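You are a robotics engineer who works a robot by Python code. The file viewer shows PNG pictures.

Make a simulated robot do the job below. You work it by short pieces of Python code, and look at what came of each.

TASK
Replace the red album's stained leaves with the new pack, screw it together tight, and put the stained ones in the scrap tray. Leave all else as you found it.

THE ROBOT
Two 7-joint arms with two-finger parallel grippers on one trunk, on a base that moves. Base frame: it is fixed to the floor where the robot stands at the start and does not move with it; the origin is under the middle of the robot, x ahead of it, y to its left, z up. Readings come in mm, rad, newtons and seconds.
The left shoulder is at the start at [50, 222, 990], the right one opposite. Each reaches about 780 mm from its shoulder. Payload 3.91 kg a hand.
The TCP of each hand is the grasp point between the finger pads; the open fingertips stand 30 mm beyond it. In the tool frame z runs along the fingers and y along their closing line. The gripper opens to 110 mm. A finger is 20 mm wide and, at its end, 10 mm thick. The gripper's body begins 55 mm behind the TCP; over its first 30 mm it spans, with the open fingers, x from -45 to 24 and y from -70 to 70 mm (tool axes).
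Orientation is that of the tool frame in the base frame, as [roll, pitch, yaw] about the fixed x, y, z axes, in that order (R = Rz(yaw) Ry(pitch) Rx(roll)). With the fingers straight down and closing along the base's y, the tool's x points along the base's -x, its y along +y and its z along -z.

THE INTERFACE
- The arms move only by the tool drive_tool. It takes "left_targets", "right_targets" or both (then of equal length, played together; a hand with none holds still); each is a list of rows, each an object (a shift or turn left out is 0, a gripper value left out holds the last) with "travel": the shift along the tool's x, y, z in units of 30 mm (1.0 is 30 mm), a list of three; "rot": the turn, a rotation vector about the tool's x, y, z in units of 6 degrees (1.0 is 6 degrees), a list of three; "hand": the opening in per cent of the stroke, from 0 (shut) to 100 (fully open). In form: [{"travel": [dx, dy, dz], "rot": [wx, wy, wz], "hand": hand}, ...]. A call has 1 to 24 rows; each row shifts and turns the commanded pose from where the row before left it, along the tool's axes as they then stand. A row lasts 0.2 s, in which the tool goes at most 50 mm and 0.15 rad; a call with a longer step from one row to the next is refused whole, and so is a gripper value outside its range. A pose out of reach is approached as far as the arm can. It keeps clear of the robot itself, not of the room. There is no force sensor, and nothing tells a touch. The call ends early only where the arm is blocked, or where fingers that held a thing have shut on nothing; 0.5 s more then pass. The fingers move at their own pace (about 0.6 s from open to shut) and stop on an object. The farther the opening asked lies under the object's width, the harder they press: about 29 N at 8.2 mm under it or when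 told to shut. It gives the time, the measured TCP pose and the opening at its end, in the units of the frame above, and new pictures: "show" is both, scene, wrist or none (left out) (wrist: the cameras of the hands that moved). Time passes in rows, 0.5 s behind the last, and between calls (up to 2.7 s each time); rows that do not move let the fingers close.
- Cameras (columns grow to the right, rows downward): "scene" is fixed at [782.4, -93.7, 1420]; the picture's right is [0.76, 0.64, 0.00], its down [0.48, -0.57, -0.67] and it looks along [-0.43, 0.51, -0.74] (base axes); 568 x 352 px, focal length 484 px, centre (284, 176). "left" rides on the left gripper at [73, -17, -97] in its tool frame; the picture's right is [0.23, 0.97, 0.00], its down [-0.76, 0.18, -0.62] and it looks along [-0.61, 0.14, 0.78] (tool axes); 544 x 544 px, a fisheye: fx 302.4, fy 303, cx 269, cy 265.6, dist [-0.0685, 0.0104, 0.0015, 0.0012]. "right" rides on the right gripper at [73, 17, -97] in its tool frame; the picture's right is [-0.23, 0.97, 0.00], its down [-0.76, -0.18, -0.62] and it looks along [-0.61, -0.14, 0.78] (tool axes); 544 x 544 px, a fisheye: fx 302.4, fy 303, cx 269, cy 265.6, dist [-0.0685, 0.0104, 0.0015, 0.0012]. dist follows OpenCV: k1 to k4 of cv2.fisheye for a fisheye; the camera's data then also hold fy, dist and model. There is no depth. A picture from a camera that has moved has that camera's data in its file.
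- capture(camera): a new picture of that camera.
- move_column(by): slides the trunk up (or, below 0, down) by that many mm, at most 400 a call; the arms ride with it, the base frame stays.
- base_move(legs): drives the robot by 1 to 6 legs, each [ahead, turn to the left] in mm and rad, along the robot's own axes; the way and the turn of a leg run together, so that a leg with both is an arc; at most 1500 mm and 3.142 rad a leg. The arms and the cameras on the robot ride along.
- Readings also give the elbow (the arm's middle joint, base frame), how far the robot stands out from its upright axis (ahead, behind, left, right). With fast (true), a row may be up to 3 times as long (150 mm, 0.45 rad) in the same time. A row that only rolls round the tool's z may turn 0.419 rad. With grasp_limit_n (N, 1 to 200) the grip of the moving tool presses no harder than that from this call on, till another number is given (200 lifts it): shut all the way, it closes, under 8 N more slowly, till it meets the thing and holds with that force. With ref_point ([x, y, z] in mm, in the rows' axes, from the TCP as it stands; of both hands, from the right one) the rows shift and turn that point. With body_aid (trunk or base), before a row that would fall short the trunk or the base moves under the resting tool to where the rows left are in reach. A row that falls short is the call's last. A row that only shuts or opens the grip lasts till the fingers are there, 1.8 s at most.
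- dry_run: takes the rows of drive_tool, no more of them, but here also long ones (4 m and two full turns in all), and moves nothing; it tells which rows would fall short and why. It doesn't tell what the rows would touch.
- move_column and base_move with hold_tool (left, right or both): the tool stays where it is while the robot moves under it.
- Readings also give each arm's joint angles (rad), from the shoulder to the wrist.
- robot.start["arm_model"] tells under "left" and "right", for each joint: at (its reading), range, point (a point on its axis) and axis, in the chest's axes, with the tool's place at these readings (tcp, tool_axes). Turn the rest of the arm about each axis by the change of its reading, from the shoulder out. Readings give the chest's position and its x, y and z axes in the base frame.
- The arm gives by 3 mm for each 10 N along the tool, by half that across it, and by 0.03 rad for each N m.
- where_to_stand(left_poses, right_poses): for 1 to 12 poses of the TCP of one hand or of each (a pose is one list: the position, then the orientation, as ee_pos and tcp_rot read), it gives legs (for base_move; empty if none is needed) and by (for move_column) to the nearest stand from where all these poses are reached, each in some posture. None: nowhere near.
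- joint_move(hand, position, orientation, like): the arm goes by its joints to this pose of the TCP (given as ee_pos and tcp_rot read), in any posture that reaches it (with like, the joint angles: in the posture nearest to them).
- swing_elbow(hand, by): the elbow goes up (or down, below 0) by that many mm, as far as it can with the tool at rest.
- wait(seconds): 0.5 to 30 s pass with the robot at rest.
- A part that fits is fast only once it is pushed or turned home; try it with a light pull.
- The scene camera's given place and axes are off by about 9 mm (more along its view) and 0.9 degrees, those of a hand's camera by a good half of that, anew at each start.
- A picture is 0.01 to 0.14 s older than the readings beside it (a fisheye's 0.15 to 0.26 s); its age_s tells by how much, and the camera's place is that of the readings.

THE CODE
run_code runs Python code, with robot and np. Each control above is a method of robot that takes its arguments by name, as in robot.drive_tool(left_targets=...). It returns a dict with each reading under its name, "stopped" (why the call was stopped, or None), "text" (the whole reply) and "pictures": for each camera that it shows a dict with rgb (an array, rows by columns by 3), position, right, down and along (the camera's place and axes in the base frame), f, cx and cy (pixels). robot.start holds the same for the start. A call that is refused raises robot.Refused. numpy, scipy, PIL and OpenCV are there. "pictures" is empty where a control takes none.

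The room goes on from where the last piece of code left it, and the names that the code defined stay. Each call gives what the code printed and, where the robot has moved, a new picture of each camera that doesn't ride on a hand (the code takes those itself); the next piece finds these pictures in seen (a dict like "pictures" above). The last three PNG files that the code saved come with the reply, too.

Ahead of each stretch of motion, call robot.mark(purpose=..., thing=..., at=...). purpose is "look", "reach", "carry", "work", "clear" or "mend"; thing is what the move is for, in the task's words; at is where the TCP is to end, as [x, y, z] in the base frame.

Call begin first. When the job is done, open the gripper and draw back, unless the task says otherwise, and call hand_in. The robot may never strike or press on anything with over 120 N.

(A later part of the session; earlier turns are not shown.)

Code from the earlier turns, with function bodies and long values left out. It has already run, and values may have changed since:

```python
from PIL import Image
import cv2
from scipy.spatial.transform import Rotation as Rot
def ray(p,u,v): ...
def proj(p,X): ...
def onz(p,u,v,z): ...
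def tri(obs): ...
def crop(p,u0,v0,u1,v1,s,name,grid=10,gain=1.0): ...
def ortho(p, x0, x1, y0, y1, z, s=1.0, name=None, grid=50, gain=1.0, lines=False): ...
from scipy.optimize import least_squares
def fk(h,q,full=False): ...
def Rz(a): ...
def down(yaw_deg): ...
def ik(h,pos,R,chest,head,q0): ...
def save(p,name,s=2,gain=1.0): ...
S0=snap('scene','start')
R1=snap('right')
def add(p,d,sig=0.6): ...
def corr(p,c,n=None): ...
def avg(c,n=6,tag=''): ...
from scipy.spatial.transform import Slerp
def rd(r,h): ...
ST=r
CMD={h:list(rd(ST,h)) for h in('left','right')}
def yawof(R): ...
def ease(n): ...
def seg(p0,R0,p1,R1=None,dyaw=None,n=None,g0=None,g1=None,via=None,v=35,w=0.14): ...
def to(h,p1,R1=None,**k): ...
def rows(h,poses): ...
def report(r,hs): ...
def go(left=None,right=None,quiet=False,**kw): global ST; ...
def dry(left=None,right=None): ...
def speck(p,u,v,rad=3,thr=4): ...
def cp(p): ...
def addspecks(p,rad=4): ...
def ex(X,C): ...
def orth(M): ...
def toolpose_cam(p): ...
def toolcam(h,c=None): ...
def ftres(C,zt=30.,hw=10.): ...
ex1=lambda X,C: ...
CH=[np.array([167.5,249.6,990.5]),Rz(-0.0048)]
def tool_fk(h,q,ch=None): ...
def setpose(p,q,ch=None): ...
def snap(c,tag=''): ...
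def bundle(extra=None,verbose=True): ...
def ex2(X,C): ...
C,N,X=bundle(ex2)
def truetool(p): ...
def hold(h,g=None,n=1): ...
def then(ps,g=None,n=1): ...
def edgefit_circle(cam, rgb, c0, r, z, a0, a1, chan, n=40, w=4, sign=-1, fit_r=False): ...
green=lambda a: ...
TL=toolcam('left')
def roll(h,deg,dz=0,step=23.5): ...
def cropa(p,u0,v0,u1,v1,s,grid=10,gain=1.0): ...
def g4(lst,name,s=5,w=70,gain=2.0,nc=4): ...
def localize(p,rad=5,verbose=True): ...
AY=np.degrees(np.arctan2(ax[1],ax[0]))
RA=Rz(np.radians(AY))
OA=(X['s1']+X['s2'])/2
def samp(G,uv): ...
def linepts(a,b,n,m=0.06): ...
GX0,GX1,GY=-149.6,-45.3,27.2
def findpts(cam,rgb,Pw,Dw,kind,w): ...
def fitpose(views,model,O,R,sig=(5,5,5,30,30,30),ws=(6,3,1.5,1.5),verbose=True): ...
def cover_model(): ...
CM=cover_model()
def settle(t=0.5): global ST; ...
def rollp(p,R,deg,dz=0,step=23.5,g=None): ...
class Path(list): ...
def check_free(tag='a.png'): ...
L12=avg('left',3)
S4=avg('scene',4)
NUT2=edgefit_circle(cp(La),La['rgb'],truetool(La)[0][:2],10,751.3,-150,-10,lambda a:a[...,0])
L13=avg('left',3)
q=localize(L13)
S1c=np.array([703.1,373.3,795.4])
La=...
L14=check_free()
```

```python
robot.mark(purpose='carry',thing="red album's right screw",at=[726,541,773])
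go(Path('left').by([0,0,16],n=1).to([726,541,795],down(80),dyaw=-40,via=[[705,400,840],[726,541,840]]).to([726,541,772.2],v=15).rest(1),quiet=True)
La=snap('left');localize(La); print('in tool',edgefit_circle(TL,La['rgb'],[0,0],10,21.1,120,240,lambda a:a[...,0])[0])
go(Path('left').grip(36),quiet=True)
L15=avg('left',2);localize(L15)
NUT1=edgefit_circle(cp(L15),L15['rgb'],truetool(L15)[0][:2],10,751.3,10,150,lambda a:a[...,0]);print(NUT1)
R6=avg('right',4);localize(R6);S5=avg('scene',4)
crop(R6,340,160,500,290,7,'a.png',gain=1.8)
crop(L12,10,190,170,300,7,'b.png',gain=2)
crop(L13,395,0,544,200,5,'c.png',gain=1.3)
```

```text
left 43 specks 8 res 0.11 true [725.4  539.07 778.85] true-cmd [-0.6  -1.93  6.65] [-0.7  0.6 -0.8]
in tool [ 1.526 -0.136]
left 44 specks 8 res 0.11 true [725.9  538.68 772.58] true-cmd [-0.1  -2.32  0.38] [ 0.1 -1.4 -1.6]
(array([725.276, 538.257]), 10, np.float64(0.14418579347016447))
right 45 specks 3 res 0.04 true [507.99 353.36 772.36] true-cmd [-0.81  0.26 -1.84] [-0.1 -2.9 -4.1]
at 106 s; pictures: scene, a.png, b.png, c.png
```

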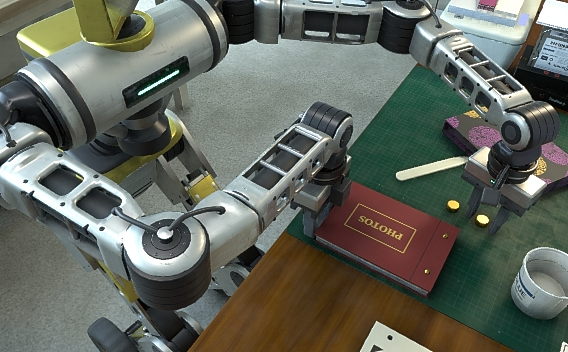

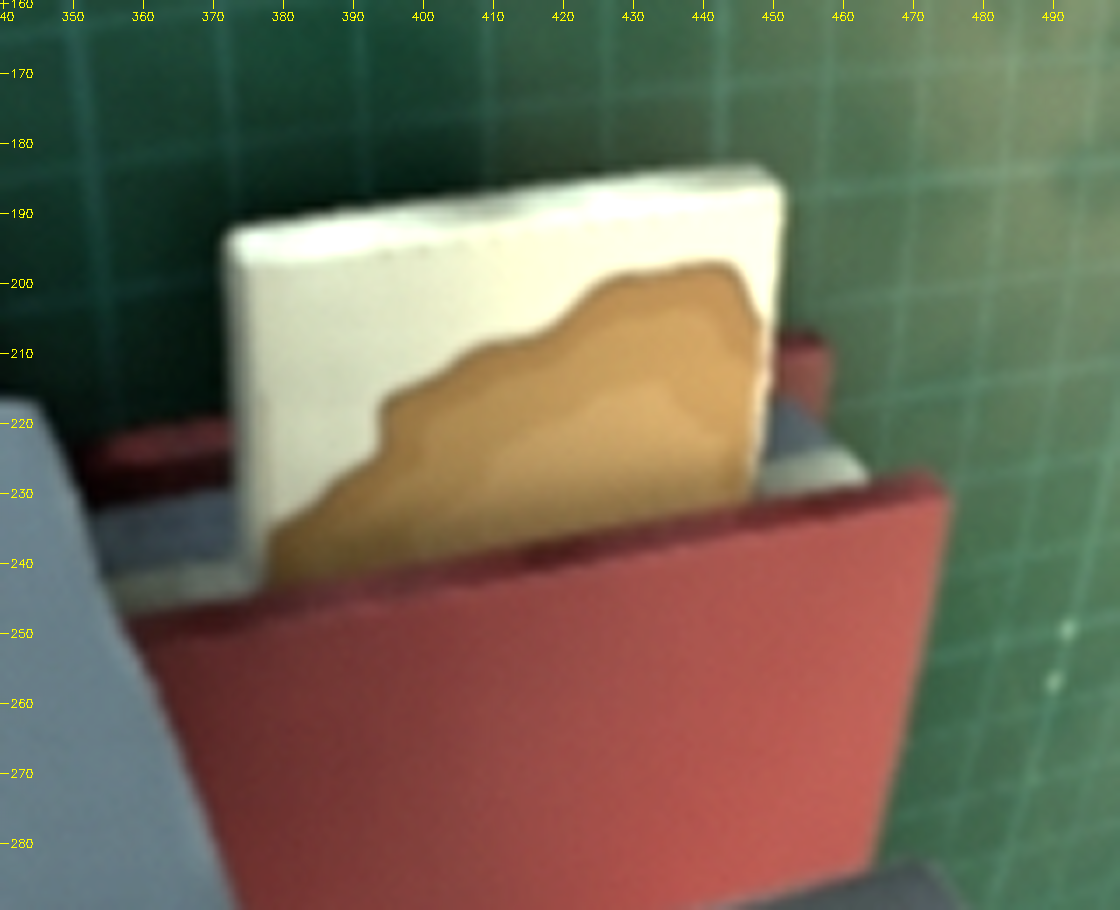

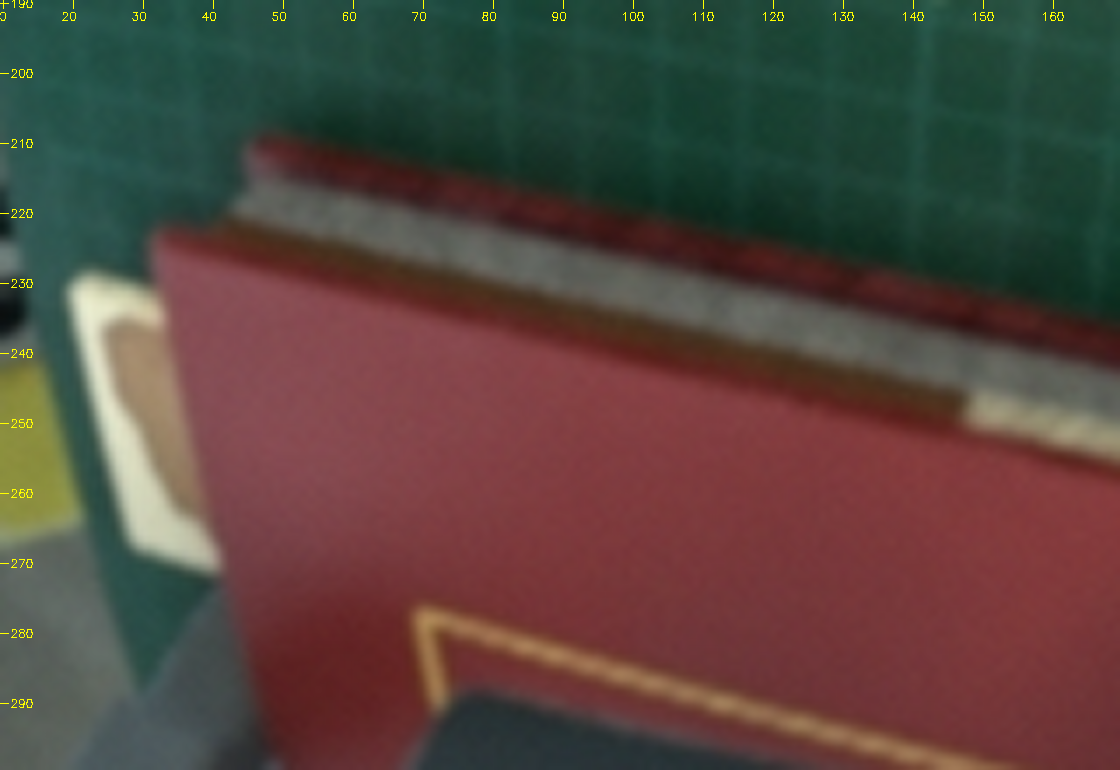

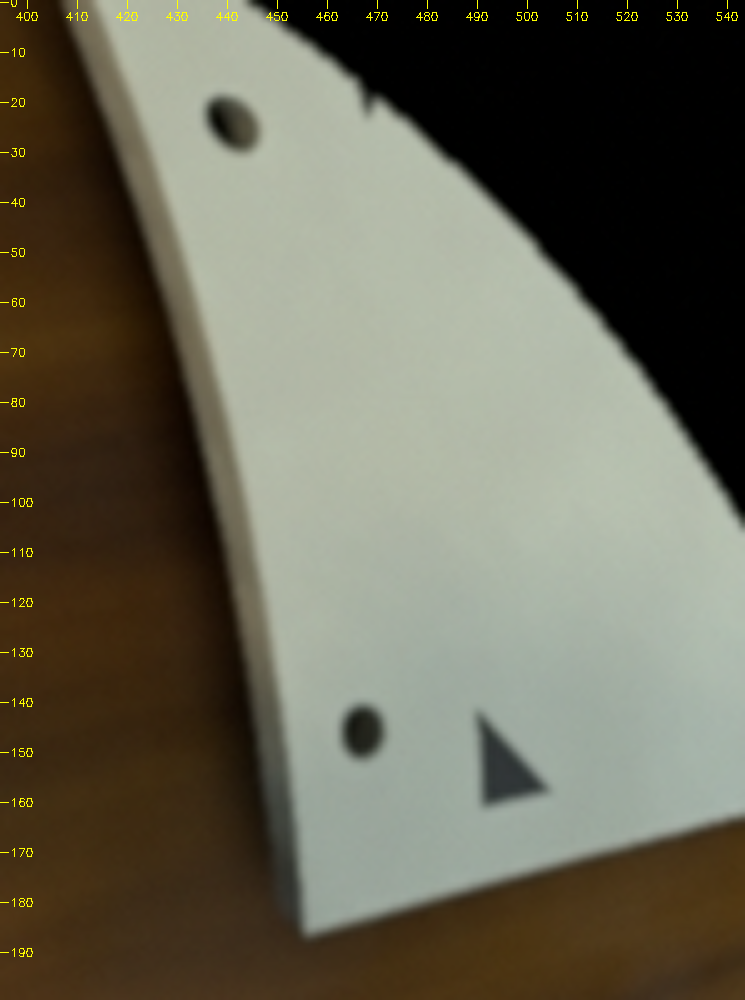

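```python
A=lambda x:(RA.T@(np.array(x)-OA)).round(1)
q=cp(R6)
print('cover top corner',A(onz(q,475.5,230,764.5)),'bottom',A(onz(q,472,226.7,760.5)))
print('stained bottom corner',A(onz(q,459,223.7,752.5)),'grey bottom',A(onz(q,453,216.5,744.5)),'back top',A(onz(q,458.7,209.5,744.5)),'back bot',A(onz(q,456,207,740.5)))
print('stained bottom edge',A(onz(q,362,241.2,752.5)),'cover top edge',A(onz(q,362,251.5,764.5)),'cover bot',A(onz(q,362,247.5,760.5)),'grey bot',A(onz(q,362,231,744.5)))
print('tab top',A(onz(q,451.5,187,758.5)),A(onz(q,374,197.5,758.5)),'tab bot',A(onz(q,448,183,754.5)),A(onz(q,371.5,192.7,754.5)))
q13=cp(L13);q14=cp(L14)
h1,e=tri([(q13,467,145.8),(q14,437.7,46),(cp(S0),389.4,337.2),(cp(R1),252.3,287.8)]);print('hole',h1,e)
c1,e=tri([(q13,455.3,187),(q14,455.5,96.7),(cp(S0),376,320.3)]);print('corner',c1,e)
zn=(h1[2]+c1[2])/2
h1=onz(q13,467,145.8,zn);h2=onz(q13,441,24.2,zn);c1=onz(q13,455.3,187,zn); d=(h2-h1)/np.linalg.norm(h2-h1); nrm=np.array([-d[1],d[0],0])
print(h1,h2,np.linalg.norm(h2-h1),np.degrees(np.arctan2(d[1],d[0])),'corner rel',(c1-h1)@d,(c1-h1)@nrm,'hole dia',np.linalg.norm(onz(q13,467,140.5,zn)-onz(q13,467,151.2,zn)))
print('thick',[ (z,round((onz(q13,449.5,182,z)-c1)@nrm,1)) for z in(zn-6,zn-8,zn-10)])
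print('post dia',np.linalg.norm(onz(q13,154,241.5,767)-onz(q13,164,246,767)),'top',[(z,A(onz(q13,157.5,247.3,z))) for z in(769,770.5,772)])
print('desk edge')
for p,pts in[(R6,[(200,149.5),(300,124.5),(400,113.5),(500,116.5)])]:
    for u,v in pts: print(' mat edge',A(onz(cp(p),u,v,740.4)))
crop(R6,100,80,544,190,3,'a.png',gain=1.8,grid=20)
crop(S5,0,0,330,260,4,'b.png',gain=1.3,grid=20)
```

```text
cover top corner [-183.5   69.3   -0. ] bottom [-182.8   69.6   -4. ]
stained bottom corner [-179.9   66.1  -12. ] grey bottom [-179.4   66.7  -20. ] back top [-183.3   70.3  -20. ] back bot [-182.5   70.9  -24. ]
stained bottom edge [-179.8   10.1  -12. ] cover top edge [-183.3    7.2   -0. ] cover bot [-182.4    8.1   -4. ] grey bot [-179.9   12.2  -20. ]
tab top [-205.5   54.7   -6. ] [-205.6   15.4   -6. ] tab bot [-205.6   55.1  -10. ] [-205.8   15.5  -10. ]
hole [714.562 246.822 757.505] [0.26705390635314885, 0.4169193897457344, 0.6210429532978231, 0.6433342771555083]
corner [685.947 256.296 757.192] [0.04297554608503912, 0.09257326626466793, 0.0750166135876166]
[714.725 246.964 757.348] [793.839 256.908 757.348] 79.73709655361664 7.163536279871193 corner rel -27.270563645001374 12.989096169200579 hole dia 7.40770889868951
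thick [(np.float64(751.3483174306227), np.float64(1.2)), (np.float64(749.3483174306227), np.float64(0.1)), (np.float64(747.3483174306227), np.float64(-1.0))]
post dia 7.119565358626307 top [(769, array([ 0.1, 40.4,  4.5])), (770.5, array([ 0.8, 39.3,  6. ])), (772, array([ 1.5, 38.3,  7.5]))]
desk edge
 mat edge [-236.3  -52.9  -24.1]
 mat edge [-236.8   -8.6  -24.1]
 mat edge [-236.4   37.2  -24.1]
 mat edge [-235.2  100.8  -24.1]
at 106 s; pictures: a.png, b.png
```

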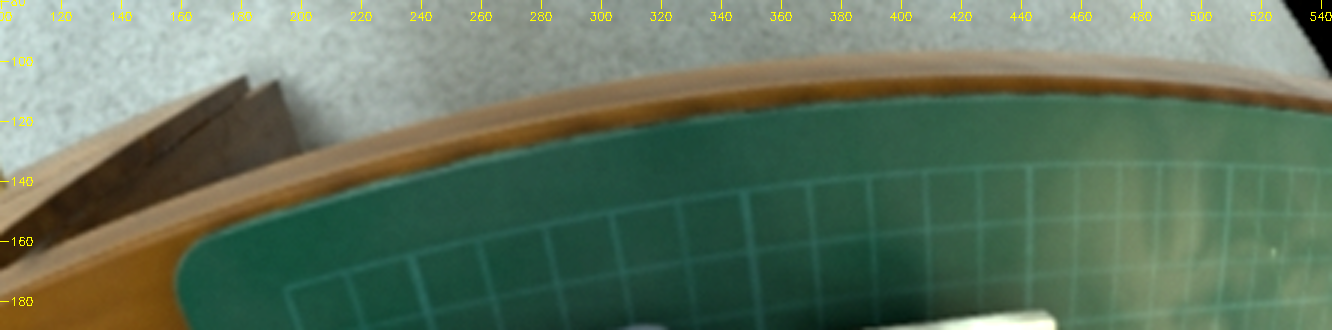

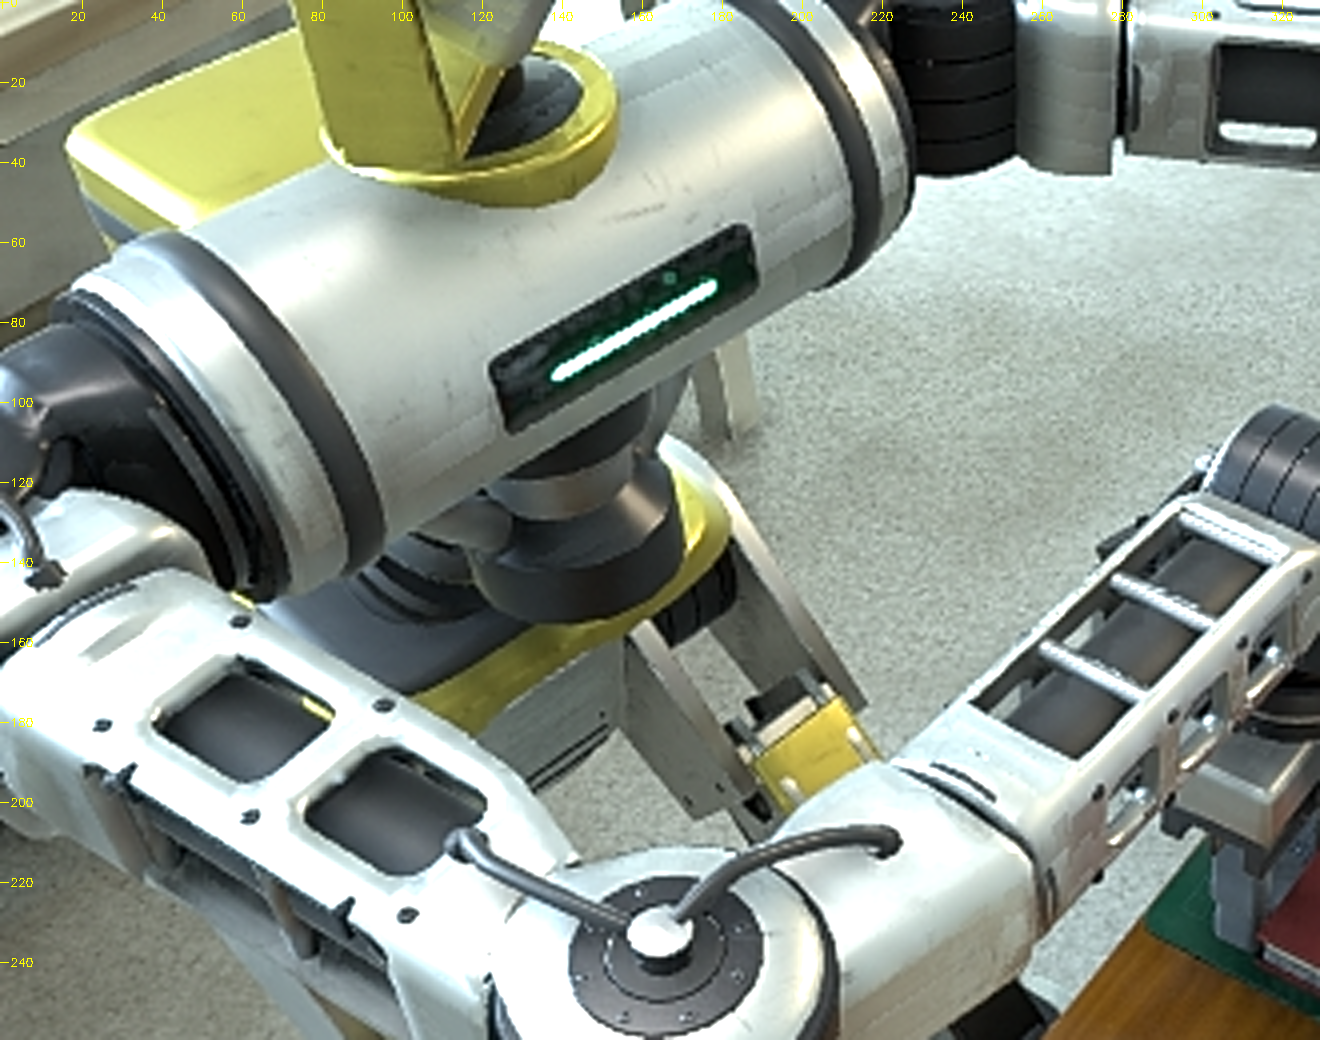

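```python
def onplane(p,u,v,n,d):
    o,r=ray(p,u,v); n=np.array(n,float); return o+r*(d-o@n)/(r@n)
for u,v in[(221,189.5),(206,186.5),(198,190),(188,213),(175,215.3),(163,244),(151,268),(141,290),(131,291),(128,298),(172,298)]: print((u,v),onplane(TL,u,v,[1,0,0],10).round(1))
for u,v in[(76,288),(200,315),(300,331),(480,347)]: print('body',onplane(TL,u,v,[0,0,1],-55).round(1))
print('desk edge',A(onz(cp(R6),400,105.3,738.4)),A(onz(cp(R6),440,104.7,738.4)))
def level(yaw_deg,pitch_deg=0):
    z=np.array([np.cos(np.radians(pitch_deg)),0,-np.sin(np.radians(pitch_deg))]); x=np.array([0,-1.,0]); y=np.cross(z,x)
    return Rz(np.radians(yaw_deg))@np.array([x,y,z]).T
W=lambda a:OA+RA@np.array(a,float)
q0=np.array(ST['left_joint angles'])
for th in(0,-10,-20):
    R=level(AY+th); tip=W([-195,68,3]); tcp=tip-30*R[:,2]
    P_=Path('left').by([0,0,25],n=1).to(tcp+[-25,25,45],R,via=[[700,560,900],[480,560,880]],n=18).to(tcp,n=3)
    print(th,tcp); dry(P_)
    q=q0
    for p,R_,g in P_: q,e=ik('left',p,R_,CH[0],-0.005,q)
    print(q,e,[ (CH[0]+a).round() for a in fk('left',q,True)[2]])
```

```text
(221, 189.5) [ 10.  -30.3  29.4]
(206, 186.5) [ 10.  -37.3  29.7]
(198, 190) [ 10.  -40.   24.8]
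(188, 213) [ 10.  -39.6   4. ]
(175, 215.3) [ 10.  -44.    0.8]
(163, 244) [ 10.  -43.2 -17.5]
(151, 268) [ 10.  -43.5 -29.8]
(141, 290) [ 10.  -43.6 -39.1]
(131, 291) [ 10.  -46.2 -40.2]
(128, 298) [ 10.  -46.2 -42.9]
(172, 298) [ 10.  -34.6 -39.6]
body [ 23.1 -53.5 -55. ]
body [ 23.4 -25.4 -55. ]
body [ 23.5  -5.2 -55. ]
body [ 22.9  53.2 -55. ]
desk edge [-240.    38.5  -26.1] [-239.9   60.6  -26.1]
0 [467.045 451.509 767.55 ]
left hand would fall short: row 11, 12, 13, 14, 15, 16, 17, 18, 19, 20, 21, 22 (row 11: joint 4 at its end (1 is at the shoulder); short by 7.0 mm and 0.017 rad; no clear posture reaches the last pose from here; it does with the base -100.0 mm ahead and 0.0 to the left; it does with the tool turned by [0.017, -0.192, -0.192] rad about the base axes; with body_aid the robot looks for a place from which the rows are in reach)
[ 1.978  2.566 -2.566  2.513 -0.657 -0.033  3.002] 160.89430799371644 [array([218., 407., 990.]), array([218., 472., 990.]), array([149., 520., 961.]), array([  0., 643., 879.]), array([ 91., 641., 854.]), array([283., 607., 831.]), array([337., 599., 824.])]
-10 [466.845 456.735 767.55 ]
left hand would fall short: row 12, 13, 14, 15, 16, 17, 18, 19, 20, 21 (row 12: joint 4 at its end (1 is at the shoulder); short by 25.0 mm and 0.105 rad; another posture of the arm reaches the last pose; with body_aid the robot looks for a place from which the rows are in reach)
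[ 1.892  2.566 -2.566  2.513  0.19   0.135  2.12 ] 129.9149649067825 [array([218., 407., 990.]), array([218., 472., 990.]), array([146., 520., 967.]), array([ -8., 643., 898.]), array([ 80., 641., 865.]), array([269., 607., 826.]), array([322., 594., 821.])]
-20 [467.554 461.916 767.55 ]
left hand would fall short: row 12, 13, 14, 15, 16, 17, 18, 19, 20, 21 (row 12: joint 4 at its end (1 is at the shoulder); short by 17.0 mm and 0.07 rad; another posture of the arm reaches the last pose; with body_aid the robot looks for a place from which the rows are in reach)
[ 0.445  1.327 -1.749  2.458  1.739  1.296  0.456] 0.00011285218761691877 [array([218., 407., 990.]), array([218., 472., 990.]), array([227., 558., 971.]), array([253., 756., 907.]), array([266., 681., 851.]), array([281., 505., 768.]), array([335., 493., 768.])]
at 106 s; pictures: scene
```

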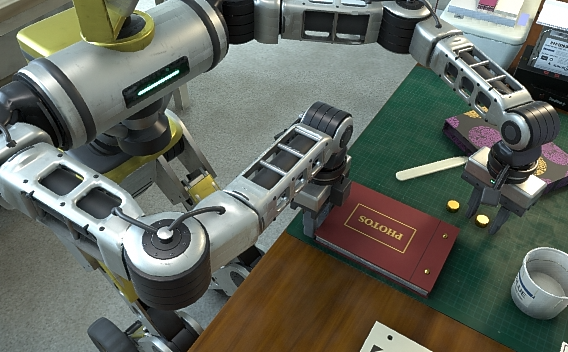

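```python
robot.mark(purpose='clear',thing="red album's right screw",at=[726,541,852])
ST=robot.move_column(by=80,hold_tool='right'); print(ST['text'])
CH[0][2]+=80
for h in('left','right'): print(h,'fk',tool_fk(h,ST[h+'_joint angles'])[0],'cmd',CMD[h][0])
CMD['left'][0]=CMD['left'][0]+[0,0,80]
def postures(h,P_,every=3):
    q=np.array(ST[h+'_joint angles'])
    for i,(p,R_,g) in enumerate(P_):
        q,e=ik(h,p,R_,CH[0],-0.005,q)
        if i%every==0 or i==len(P_)-1:
            pts=fk(h,q,True)[2]; print(i,p.round(),q.round(2),'e %.1f'%e,'elbow',(CH[0]+pts[3]).round(),'wrist',(CH[0]+pts[5]).round())
for th in(-10,-13,-20):
    R=level(AY+th,3.8); tip=W([-197,70,3]); tcp=tip-30*R[:,2]
    P_=Path('left').to(tcp+[-22,50,60],R,via=[[600,580,880]],n=18).to(tcp,n=3).by(R[:,2]*28+[0,0,25],n=2)
    print(th,tcp); dry(P_)
postures('left',P_)
```

```text
clock: 107.5
left_ee_pos: [723.8, 539.1, 851.1]
left_tcp_rot: [-3.14, 0.0, -1.746]
left_grip_width: 35.9
left_joint angles: [1.534, 0.712, -1.599, 1.166, 1.566, -1.51, 1.855]
left_elbow: [456.2, 651.9, 1056.6]
right_ee_pos: [509.0, 351.8, 772.7]
right_tcp_rot: [-3.141, 0.002, -3.018]
right_grip_width: 39.3
right_joint angles: [1.365, -0.073, -1.712, 1.532, -1.773, 1.442, -1.637]
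right_elbow: [505.9, 69.2, 1002.9]
trunk travel left (down, up): [-312.0, 170.0]
robot x, y, heading: [168.3, 249.3, -0.005]
stands out: [615.0, 293.0, 461.0, 293.0]
chest position: [168.0, 249.8, 1065.9]
chest axes: [[1.0, -0.0051, 0.0001], [0.0051, 1.0, 0.0001], [-0.0001, -0.0001, 1.0]]
left fk [724.461 540.026 854.108] cmd [726.  541.  772.2]
right fk [508.544 352.332 775.721] cmd [508.8 353.1 774.2]
-10 [464.676 458.465 769.538]
left hand would fall short: row 12, 13, 14, 15, 16, 17, 18, 19, 20, 21, 22, 23 (row 12: joint 4, 7 at its end (1 is at the shoulder); short by 13.0 mm and 0.07 rad; another posture of the arm reaches the last pose; with body_aid the robot looks for a place from which the rows are in reach)
-13 [464.793 460.028 769.538]
left hand would fall short: row 12, 13, 14, 15, 16, 17, 18, 19, 20, 21, 22, 23 (row 12: joint 4, 7 at its end (1 is at the shoulder); short by 7.0 mm and 0.035 rad; another posture of the arm reaches the last pose; with body_aid the robot looks for a place from which the rows are in reach)
-20 [465.384 463.635 769.538]
left hand would fall short: row 14, 15, 16, 17, 18, 19, 20, 21, 23 (row 14: joint 3, 4, 7 at its end (1 is at the shoulder); short by 21.0 mm and 0.087 rad; another posture of the arm reaches the last pose; with body_aid the robot looks for a place from which the rows are in reach)
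0 [720. 543. 854.] [ 1.53  0.76 -1.6   1.24  1.55 -1.48  1.88] e 0.0 elbow [ 447.  662. 1061.] wrist [ 712.  547. 1043.]
3 [676. 552. 860.] [ 1.5   1.07 -1.57  1.71  1.4  -1.25  2.06] e 0.0 elbow [ 379.  723. 1060.] wrist [ 620.  566. 1042.]
6 [626. 555. 862.] [ 1.43  1.35 -1.59  2.09  1.12 -0.98  2.26] e 0.0 elbow [ 301.  758. 1058.] wrist [ 525.  578. 1022.]
9 [575. 552. 859.] [ 1.31  1.59 -1.68  2.37  0.58 -0.7   2.61] e 0.0 elbow [ 230.  770. 1065.] wrist [434. 583. 985.]
12 [522. 541. 850.] [ 1.89  1.86 -2.57  2.51 -0.26 -0.56  3.  ] e 0.0 elbow [ 151.  760. 1031.] wrist [353. 578. 933.]
15 [466. 523. 837.] [ 1.86  2.44 -2.57  2.51 -0.64 -0.01  3.  ] e 50.2 elbow [ 11. 672. 990.] wrist [281. 607. 910.]
18 [449. 501. 815.] [ 1.08  1.34 -2.53  2.37  1.71  1.43  0.65] e 0.0 elbow [ 279.  759. 1019.] wrist [263. 544. 827.]
21 [479. 461. 781.] [ 0.98  1.06 -2.4   2.25  1.88  1.54  0.6 ] e 0.0 elbow [339. 726. 972.] wrist [293. 503. 794.]
22 [493. 457. 793.] [ 1.03  1.08 -2.38  2.28  1.93  1.5   0.58] e 0.0 elbow [341. 728. 980.] wrist [307. 500. 805.]
at 108 s; pictures: scene
```

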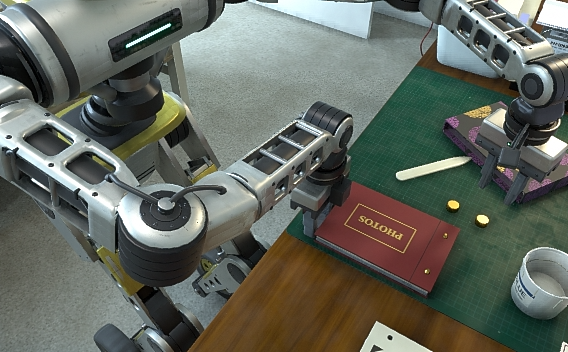

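```python
CH[0][2]=1067.8
def hull(h,gw=30):
    pts=[]
    s=-1 if h=='left' else 1
    for x in(-10,10):
        for y in(-1,1): pts+=[(x,y*(gw/2+10),30),(x,y*(gw/2+14),2),(x,y*(gw/2+16.5),-40)]
    for x in(-45,-10,24):
        for y in np.linspace(-70,70,9):
            for z in(-55,-85,-110): pts.append((x,y,z))
    for x in(55,98):
        for y in(-25,25):
            for z in(-80,-125): pts.append((x,s*17+y,z))
    return np.array(pts,float)
def deskclear(h,p,R,gw=30):
    Pw=p+hull(h,gw)@R.T; Pa=(Pw-OA0)@RA0
    dx=np.maximum(-240-Pa[:,0],0); dz=np.maximum(Pw[:,2]-740.5,0); d=np.hypot(dx,dz)
    pen=np.minimum(Pa[:,0]+240,740.5-Pw[:,2]); d=np.where(d>0,d,-pen)
    return d.min()
OA0=OA.copy();RA0=RA.copy()
TH=-12
RC=level(AY+TH,3.8)
tip=W([-215,85,15]); stage=tip-30*RC[:,2]; print(stage)
q0=np.array(ST['left_joint angles'])
for seed in([1.08,1.34,-2.3,2.37,1.71,1.43,0.65],[0.6,1.1,-1.8,2.2,1.8,1.4,0.5]):
    q1,e=ik('left',stage,RC,CH[0],-0.005,np.array(seed)); print(q1,e)
    for t in np.linspace(0,1,11):
        q=q0+(q1-q0)*t; p,R=tool_fk('left',q); pts=fk('left',q,True)[2]
        print('  %.1f'%t,p.round(),'z',R[:,2].round(2),'clear %.0f'%deskclear('left',p,R),'elbow',(CH[0]+pts[3]).round(),'wrist',(CH[0]+pts[5]).round())
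```

```text
[445.007 472.135 781.538]
[ 0.776  1.067 -2.297  2.297  1.844  1.707  0.505] 0.00107755405792797
  0.0 [724. 540. 851.] z [ 0. -0. -1.] clear 81 elbow [ 456.  651. 1058.] wrist [ 723.  543. 1041.]
  0.1 [728. 503. 798.] z [ 0.14 -0.14 -0.98] clear 23 elbow [ 448.  660. 1040.] wrist [701. 532. 985.]
  0.2 [717. 462. 756.] z [ 0.24 -0.31 -0.92] clear -23 elbow [ 438.  668. 1022.] wrist [670. 522. 931.]
  0.3 [693. 422. 726.] z [ 0.32 -0.48 -0.82] clear -54 elbow [ 426.  676. 1006.] wrist [630. 514. 882.]
  0.4 [661. 388. 711.] z [ 0.4  -0.62 -0.68] clear -70 elbow [413. 684. 992.] wrist [584. 508. 839.]
  0.5 [623. 365. 709.] z [ 0.48 -0.71 -0.51] clear -70 elbow [399. 691. 980.] wrist [531. 503. 806.]
  0.6 [586. 356. 717.] z [ 0.58 -0.74 -0.34] clear -75 elbow [384. 699. 969.] wrist [475. 499. 782.]
  0.7 [551. 364. 732.] z [ 0.7  -0.69 -0.19] clear -70 elbow [368. 706. 960.] wrist [417. 495. 769.]
  0.8 [518. 387. 749.] z [ 0.83 -0.55 -0.09] clear -38 elbow [352. 713. 954.] wrist [359. 493. 767.]
  0.9 [484. 425. 766.] z [ 0.94 -0.34 -0.05] clear -4 elbow [335. 719. 949.] wrist [304. 490. 775.]
  1.0 [445. 472. 782.] z [ 0.99 -0.08 -0.07] clear 12 elbow [318. 725. 947.] wrist [255. 488. 794.]
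[ 0.438  1.156 -1.908  2.297  1.768  1.534  0.463] 0.0002911173926517649
  0.0 [724. 540. 851.] z [ 0. -0. -1.] clear 81 elbow [ 456.  651. 1058.] wrist [ 723.  543. 1041.]
  0.1 [724. 504. 793.] z [ 0.12 -0.15 -0.98] clear 18 elbow [ 445.  662. 1033.] wrist [699. 535. 979.]
  0.2 [709. 465. 747.] z [ 0.22 -0.32 -0.92] clear -31 elbow [ 431.  672. 1010.] wrist [666. 528. 923.]
  0.3 [684. 428. 716.] z [ 0.3  -0.48 -0.82] clear -64 elbow [415. 681. 990.] wrist [625. 522. 872.]
  0.4 [652. 396. 701.] z [ 0.39 -0.62 -0.68] clear -80 elbow [396. 691. 972.] wrist [577. 516. 830.]
  0.5 [616. 374. 699.] z [ 0.48 -0.71 -0.52] clear -79 elbow [376. 699. 958.] wrist [524. 510. 798.]
  0.6 [580. 365. 709.] z [ 0.59 -0.73 -0.35] clear -83 elbow [355. 708. 948.] wrist [468. 505. 776.]
  0.7 [547. 372. 725.] z [ 0.71 -0.67 -0.21] clear -69 elbow [333. 716. 941.] wrist [410. 500. 765.]
  0.8 [515. 393. 745.] z [ 0.84 -0.54 -0.11] clear -34 elbow [311. 723. 937.] wrist [354. 496. 765.]
  0.9 [482. 428. 764.] z [ 0.94 -0.34 -0.06] clear -7 elbow [290. 730. 937.] wrist [302. 492. 775.]
  1.0 [445. 472. 782.] z [ 0.99 -0.08 -0.07] clear 12 elbow [270. 737. 941.] wrist [255. 488. 794.]
at 108 s; pictures: none, as the robot has not moved
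```

```python
def jpath(h,qs,n):
    out=[]
    for t in ease(n):
        c=list(qs)
        while len(c)>1: c=[a*(1-t)+b*t for a,b in zip(c,c[1:])]
        out.append(c[0])
    return out
def jposes(h,Q,q0,pe,Re,g=None):
    p0,R0=tool_fk(h,q0); dp=CMD[h][0]-p0; dr=Rot.from_matrix(CMD[h][1]@R0.T).as_rotvec(); P_=Path(h)
    for i,q in enumerate(Q):
        w=1-(i+1)/len(Q); p,R=tool_fk(h,q); P_.append((p+dp*w,Rot.from_rotvec(dr*w).as_matrix()@R,g))
    P_[-1]=(np.array(pe),Re,g); return P_
q1,e=ik('left',stage,RC,CH[0],-0.005,np.array([0.8,1.1,-2.1,2.3,1.8,1.6,0.5]))
def cost(x):
    Q=np.array([q0]+jpath('left',[q0,x[:7],x[7:],q1],16)); r=[np.diff(Q,axis=0).ravel()*100]
    PR=[tool_fk('left',q) for q in Q]; Pp=np.array([p for p,R in PR]); r.append(np.diff(Pp,axis=0).ravel()*1.0)
    c=[]
    for i,(p,R) in enumerate(PR):
        Pw=p+hull('left')@R.T; Pa=(Pw-OA0)@RA0
        c.append(max(0,min(60,12+9*(16-i))-deskclear('left',p,R))*3)
        c.append(max(0,470-p[1])*3)
    r.append(c); r.append(np.maximum(0,Q[:,3]-2.35)*1000)
    return np.concatenate(r)
s=least_squares(cost,np.r_[q0+(q1-q0)/3+[.2,.4,0,.3,0,0,0],q0+2*(q1-q0)/3+[.2,.5,0,.3,0,0,0]],max_nfev=40)
Q=jpath('left',[q0,s.x[:7],s.x[7:],q1],22)
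P_=jposes('left',Q,q0,stage,RC,g=24)
for q,(p,R,g) in zip(Q,P_): print(q.round(2),p.round(),R[:,2].round(2),'clear %.0f'%deskclear('left',p,R),(CH[0]+fk('left',q,True)[2][3]).round())
rw=rows('left',P_);print(max(np.linalg.norm(a['travel'])*30 for a in rw),max(np.radians(np.linalg.norm(a['rot'])*6) for a in rw))
r=dry(P_);print({k:v for k,v in r.items() if k not in('pictures','text')})
```

```text
[ 1.53  0.76 -1.59  1.23  1.6  -1.45  1.83] [722. 538. 852.] [ 0.03 -0.07 -1.  ] clear 80 [ 446.  664. 1058.]
[ 1.51  0.87 -1.58  1.34  1.67 -1.33  1.78] [712. 533. 853.] [ 0.1  -0.19 -0.98] clear 78 [ 425.  686. 1056.]
[ 1.49  0.99 -1.57  1.48  1.73 -1.17  1.72] [700. 529. 855.] [ 0.2  -0.31 -0.93] clear 77 [ 398.  709. 1053.]
[ 1.46  1.09 -1.58  1.61  1.77 -1.    1.65] [687. 525. 855.] [ 0.29 -0.4  -0.87] clear 76 [ 371.  727. 1050.]
[ 1.42  1.19 -1.59  1.72  1.79 -0.83  1.59] [674. 522. 855.] [ 0.38 -0.47 -0.8 ] clear 75 [ 344.  741. 1049.]
[ 1.38  1.28 -1.61  1.83  1.79 -0.66  1.52] [660. 520. 855.] [ 0.46 -0.52 -0.72] clear 74 [ 320.  751. 1048.]
[ 1.34  1.36 -1.63  1.92  1.78 -0.48  1.45] [646. 517. 854.] [ 0.54 -0.55 -0.64] clear 73 [ 297.  759. 1048.]
[ 1.3   1.43 -1.66  2.01  1.76 -0.3   1.38] [631. 514. 854.] [ 0.61 -0.57 -0.55] clear 74 [ 277.  764. 1049.]
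[ 1.25  1.48 -1.69  2.08  1.73 -0.12  1.31] [615. 511. 854.] [ 0.67 -0.58 -0.46] clear 72 [ 260.  767. 1051.]
[ 1.2   1.53 -1.73  2.15  1.69  0.06  1.23] [599. 507. 856.] [ 0.73 -0.58 -0.37] clear 67 [ 247.  768. 1053.]
[ 1.14  1.56 -1.77  2.2   1.66  0.24  1.16] [582. 503. 859.] [ 0.77 -0.57 -0.28] clear 65 [ 237.  769. 1054.]
[ 1.09  1.58 -1.82  2.25  1.62  0.41  1.09] [565. 499. 863.] [ 0.81 -0.56 -0.19] clear 64 [ 231.  770. 1055.]
[ 1.04  1.58 -1.86  2.29  1.59  0.58  1.02] [548. 496. 867.] [ 0.84 -0.54 -0.1 ] clear 61 [ 228.  770. 1055.]
[ 0.99  1.58 -1.91  2.32  1.56  0.74  0.95] [531. 493. 870.] [ 0.86 -0.5  -0.02] clear 59 [ 228.  770. 1053.]
[ 0.93  1.56 -1.95  2.34  1.55  0.9   0.88] [516. 492. 871.] [ 0.89 -0.46  0.04] clear 56 [ 232.  769. 1048.]
[ 0.88  1.52 -2.    2.35  1.54  1.05  0.81] [502. 492. 869.] [ 0.91 -0.41  0.09] clear 52 [ 238.  768. 1041.]
[ 0.84  1.47 -2.04  2.36  1.55  1.19  0.74] [489. 493. 863.] [ 0.93 -0.34  0.12] clear 45 [ 246.  766. 1030.]
[ 0.79  1.41 -2.08  2.35  1.58  1.32  0.68] [478. 493. 852.] [ 0.95 -0.27  0.12] clear 36 [ 257.  763. 1015.]
[ 0.75  1.33 -2.12  2.34  1.63  1.44  0.62] [468. 491. 836.] [ 0.97 -0.21  0.09] clear 23 [270. 757. 997.]
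[ 0.72  1.24 -2.15  2.33  1.7   1.54  0.56] [458. 486. 814.] [ 0.99 -0.14  0.04] clear 29 [284. 748. 975.]
[ 0.69  1.15 -2.17  2.31  1.77  1.62  0.51] [449. 478. 793.] [ 0.99 -0.1  -0.03] clear 24 [296. 737. 955.]
[ 0.68  1.1  -2.18  2.3   1.82  1.65  0.49] [445. 472. 782.] [ 0.99 -0.08 -0.07] clear 12 [302. 730. 945.]
24.497016488725723 0.16879796014977336
every row is in reach
{'stopped': None, 'every row is in reach': ''}
at 108 s; pictures: scene
```

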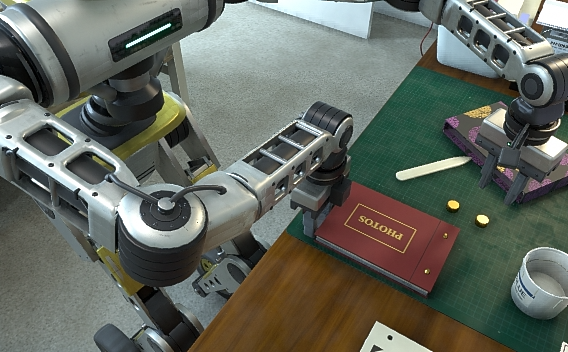

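```python
def resample(h,P_,n,L=250):
    pts=[(CMD[h][0],CMD[h][1])]+[(p,R) for p,R,g in P_]
    d=[max(np.linalg.norm(b[0]-a[0])/L,Rot.from_matrix(b[1]@a[1].T).magnitude(),1e-6) for a,b in zip(pts,pts[1:])]
    sx=np.r_[0,np.cumsum(d)];sx/=sx[-1]; sl=Slerp(sx,Rot.from_matrix([a[1] for a in pts])); Pp=np.array([a[0] for a in pts])
    out=Path(h)
    for t in np.minimum(ease(n),1): out.append((np.array([np.interp(t,sx,Pp[:,k]) for k in range(3)]),sl(t).as_matrix(),P_[min(len(P_)-1,max(0,int(np.searchsorted(sx,t))-1))][2]))
    return out
def steps(h,P_):
    rw=rows(h,P_); return round(max(np.linalg.norm(a['travel'])*30 for a in rw),1),round(max(np.radians(np.linalg.norm(a['rot'])*6) for a in rw),3)
SWING=resample('left',P_,24); SWING_Q=[q0,s.x[:7].copy(),s.x[7:].copy(),q1]
print(steps('left',SWING)); r=dry(SWING)
assert 'every row' in r['text']
robot.mark(purpose='reach',thing="red album's front cover",at=[480,459,772])
go(SWING); settle()
L16=avg('left',3);R7=avg('right',3)
save(L16,'left.png',gain=1.5);save(R7,'right.png',gain=1.3)
```

```text
(np.float64(26.4), np.float64(0.106))
every row is in reach
left pos [443.8 471.9 779.1] err [-1.2 -0.2 -2.4] rot err(mrad) [ 4. -2. -1.] yaw 85.1 grip 23.6 q [0.073, 1.166, -1.508, 2.281, 1.702, 1.391, 0.44]
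t 113.0 stopped None chest [169.3, 248.9, 1068.9]
at 113 s; pictures: scene, left.png, right.png
```

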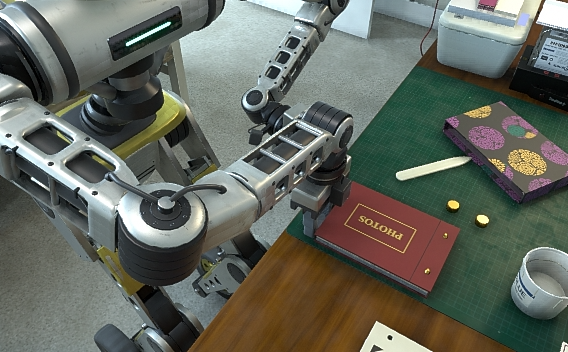

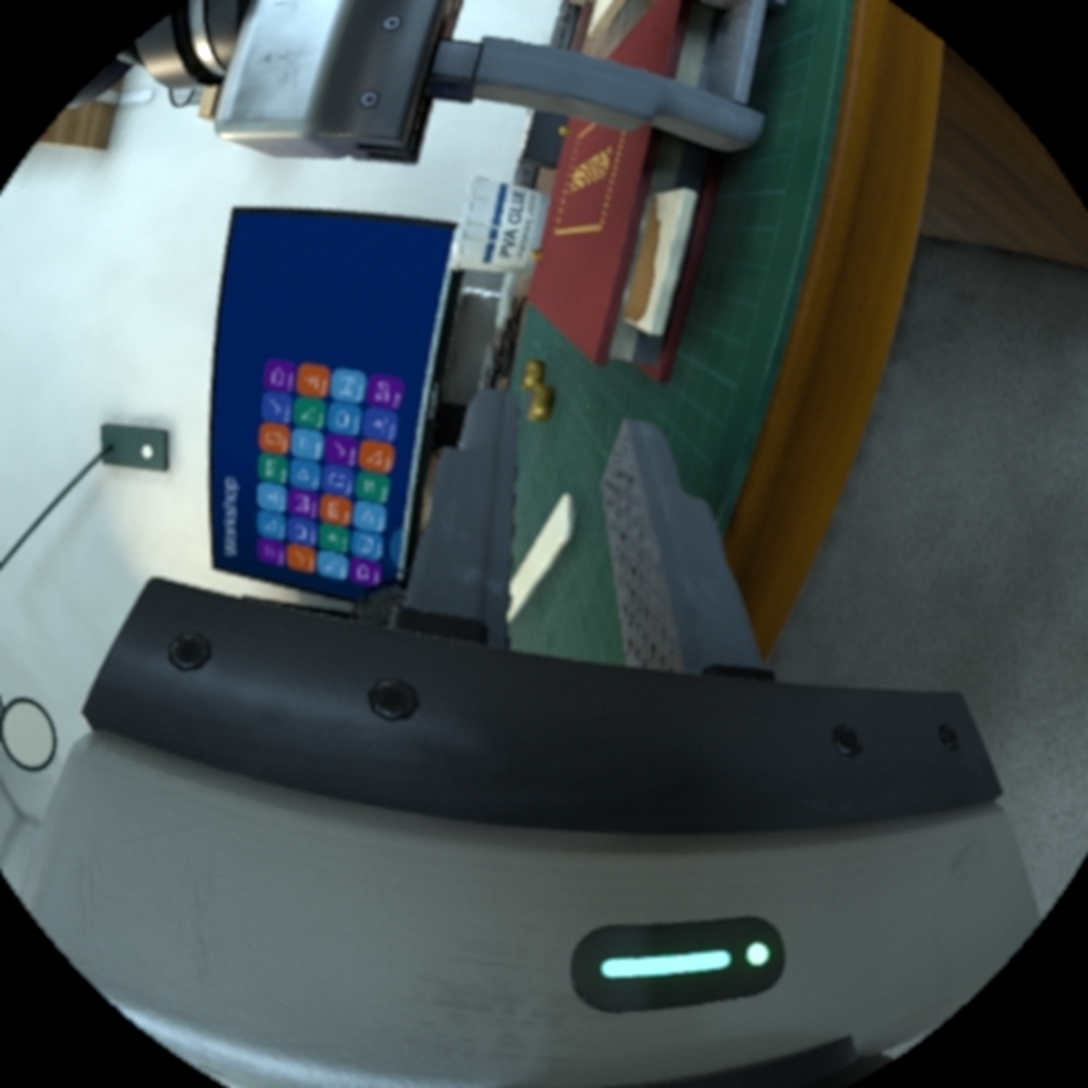

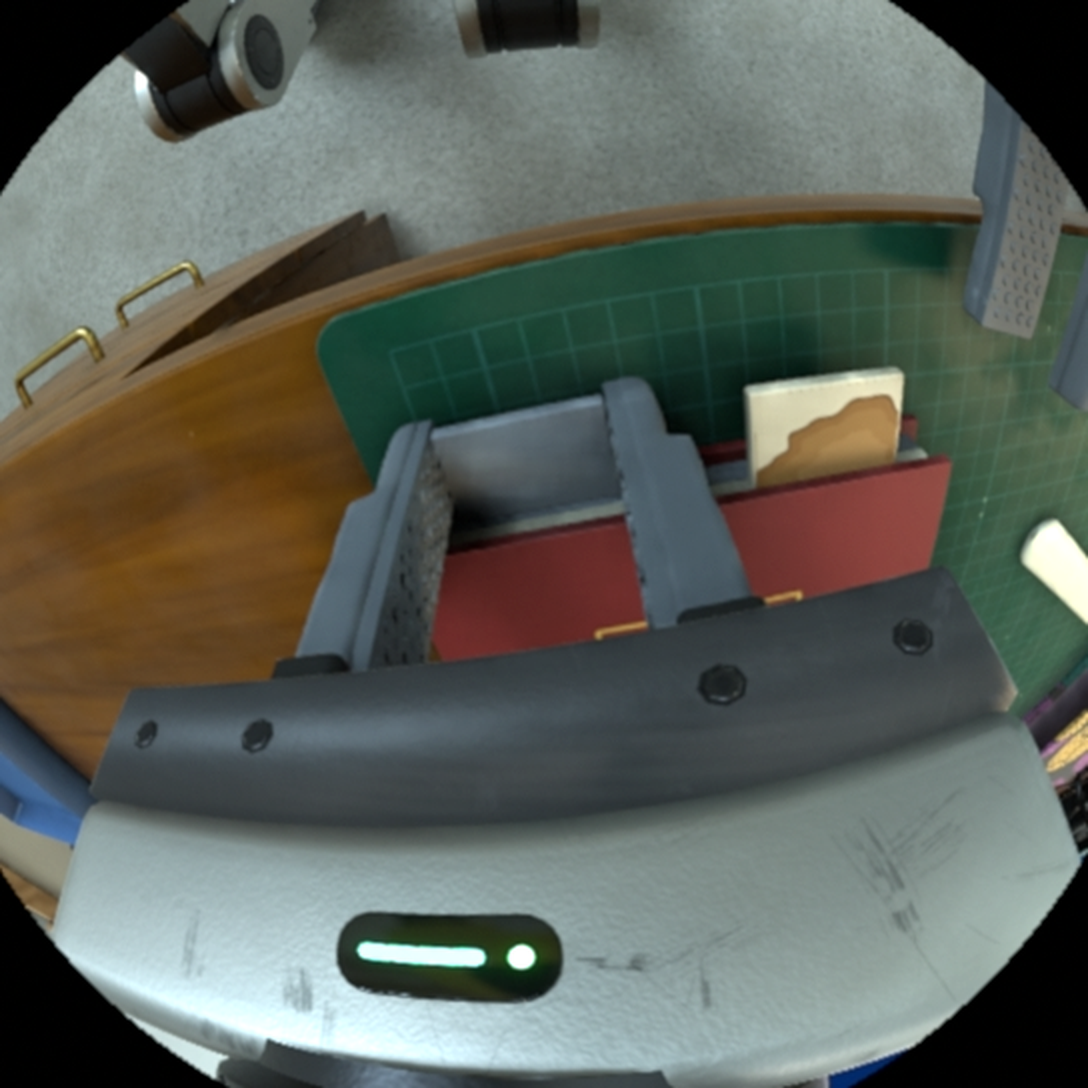

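```python
qr=localize(R7)
def boxedges(x0,x1,y0,y1,z0,z1):
    c=[(x,y,z) for x in(x0,x1) for y in(y0,y1) for z in(z0,z1)]
    return [(a,b) for i,a in enumerate(c) for b in c[i+1:] if sum(u!=v for u,v in zip(a,b))==1]
def overlay(cam,u0,v0,u1,v1,s,segs,name=None,gain=1.5,pts=()):
    a=cropa(cam,u0,v0,u1,v1,s,gain=gain)
    for (p,q_),col in segs:
        uv=proj(cam,np.linspace(p,q_,20)); xy=((uv-[u0,v0]+.5)*s*16).astype(np.int32)
        cv2.polylines(a,[xy],False,col,1,cv2.LINE_AA,4)
    for p,col in pts:
        xy=((proj(cam,p)[0]-[u0,v0]+.5)*s).astype(int); cv2.drawMarker(a,(int(xy[0]),int(xy[1])),col,cv2.MARKER_CROSS,9,1)
    if name: Image.fromarray(a).save(name)
    return a
XF=-183.3
keys={'cover top':(XF,69.5,0),'cover bot':(XF,69.5,-4),'back bot':(XF,70.5,-24),'tab tl':(-205.7,55,-6),'tab tr':(-205.7,15,-6),'tab bl':(-205.7,55,-10),'tab br':(-205.7,15,-10),'cfl':(16.5,70,0),'p2':(0,40,3),'p1':(0,-40,3),'gnl':(GX0,GY,0)}
overlay(cp(L16),250,50,380,260,6,[],'a.png',gain=1.8,pts=[(W(k),(0,255,255)) for k in keys.values()])
T,R=L16['tool']
overlay(qr,430,120,544,270,8,[],'b.png',gain=1.6,pts=[(W(k),(0,255,255)) for k in keys.values()]+[(T+R@[x,11.8,30],(255,0,255)) for x in(-10,10)])
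print(T,[A(T+R@[x,11.8,30]) for x in(-10,10)])
```

```text
right 48 specks 3 res 0.04 true [508.47 353.5  771.86] true-cmd [-0.33  0.4  -2.34] [ 1.4 -3.4 -2. ]
[443.643 471.403 777.819] [array([-215.1,   94.3,   -0.5]), array([-219.3,   74.8,   -0.5])]
at 113 s; pictures: a.png, b.png
```

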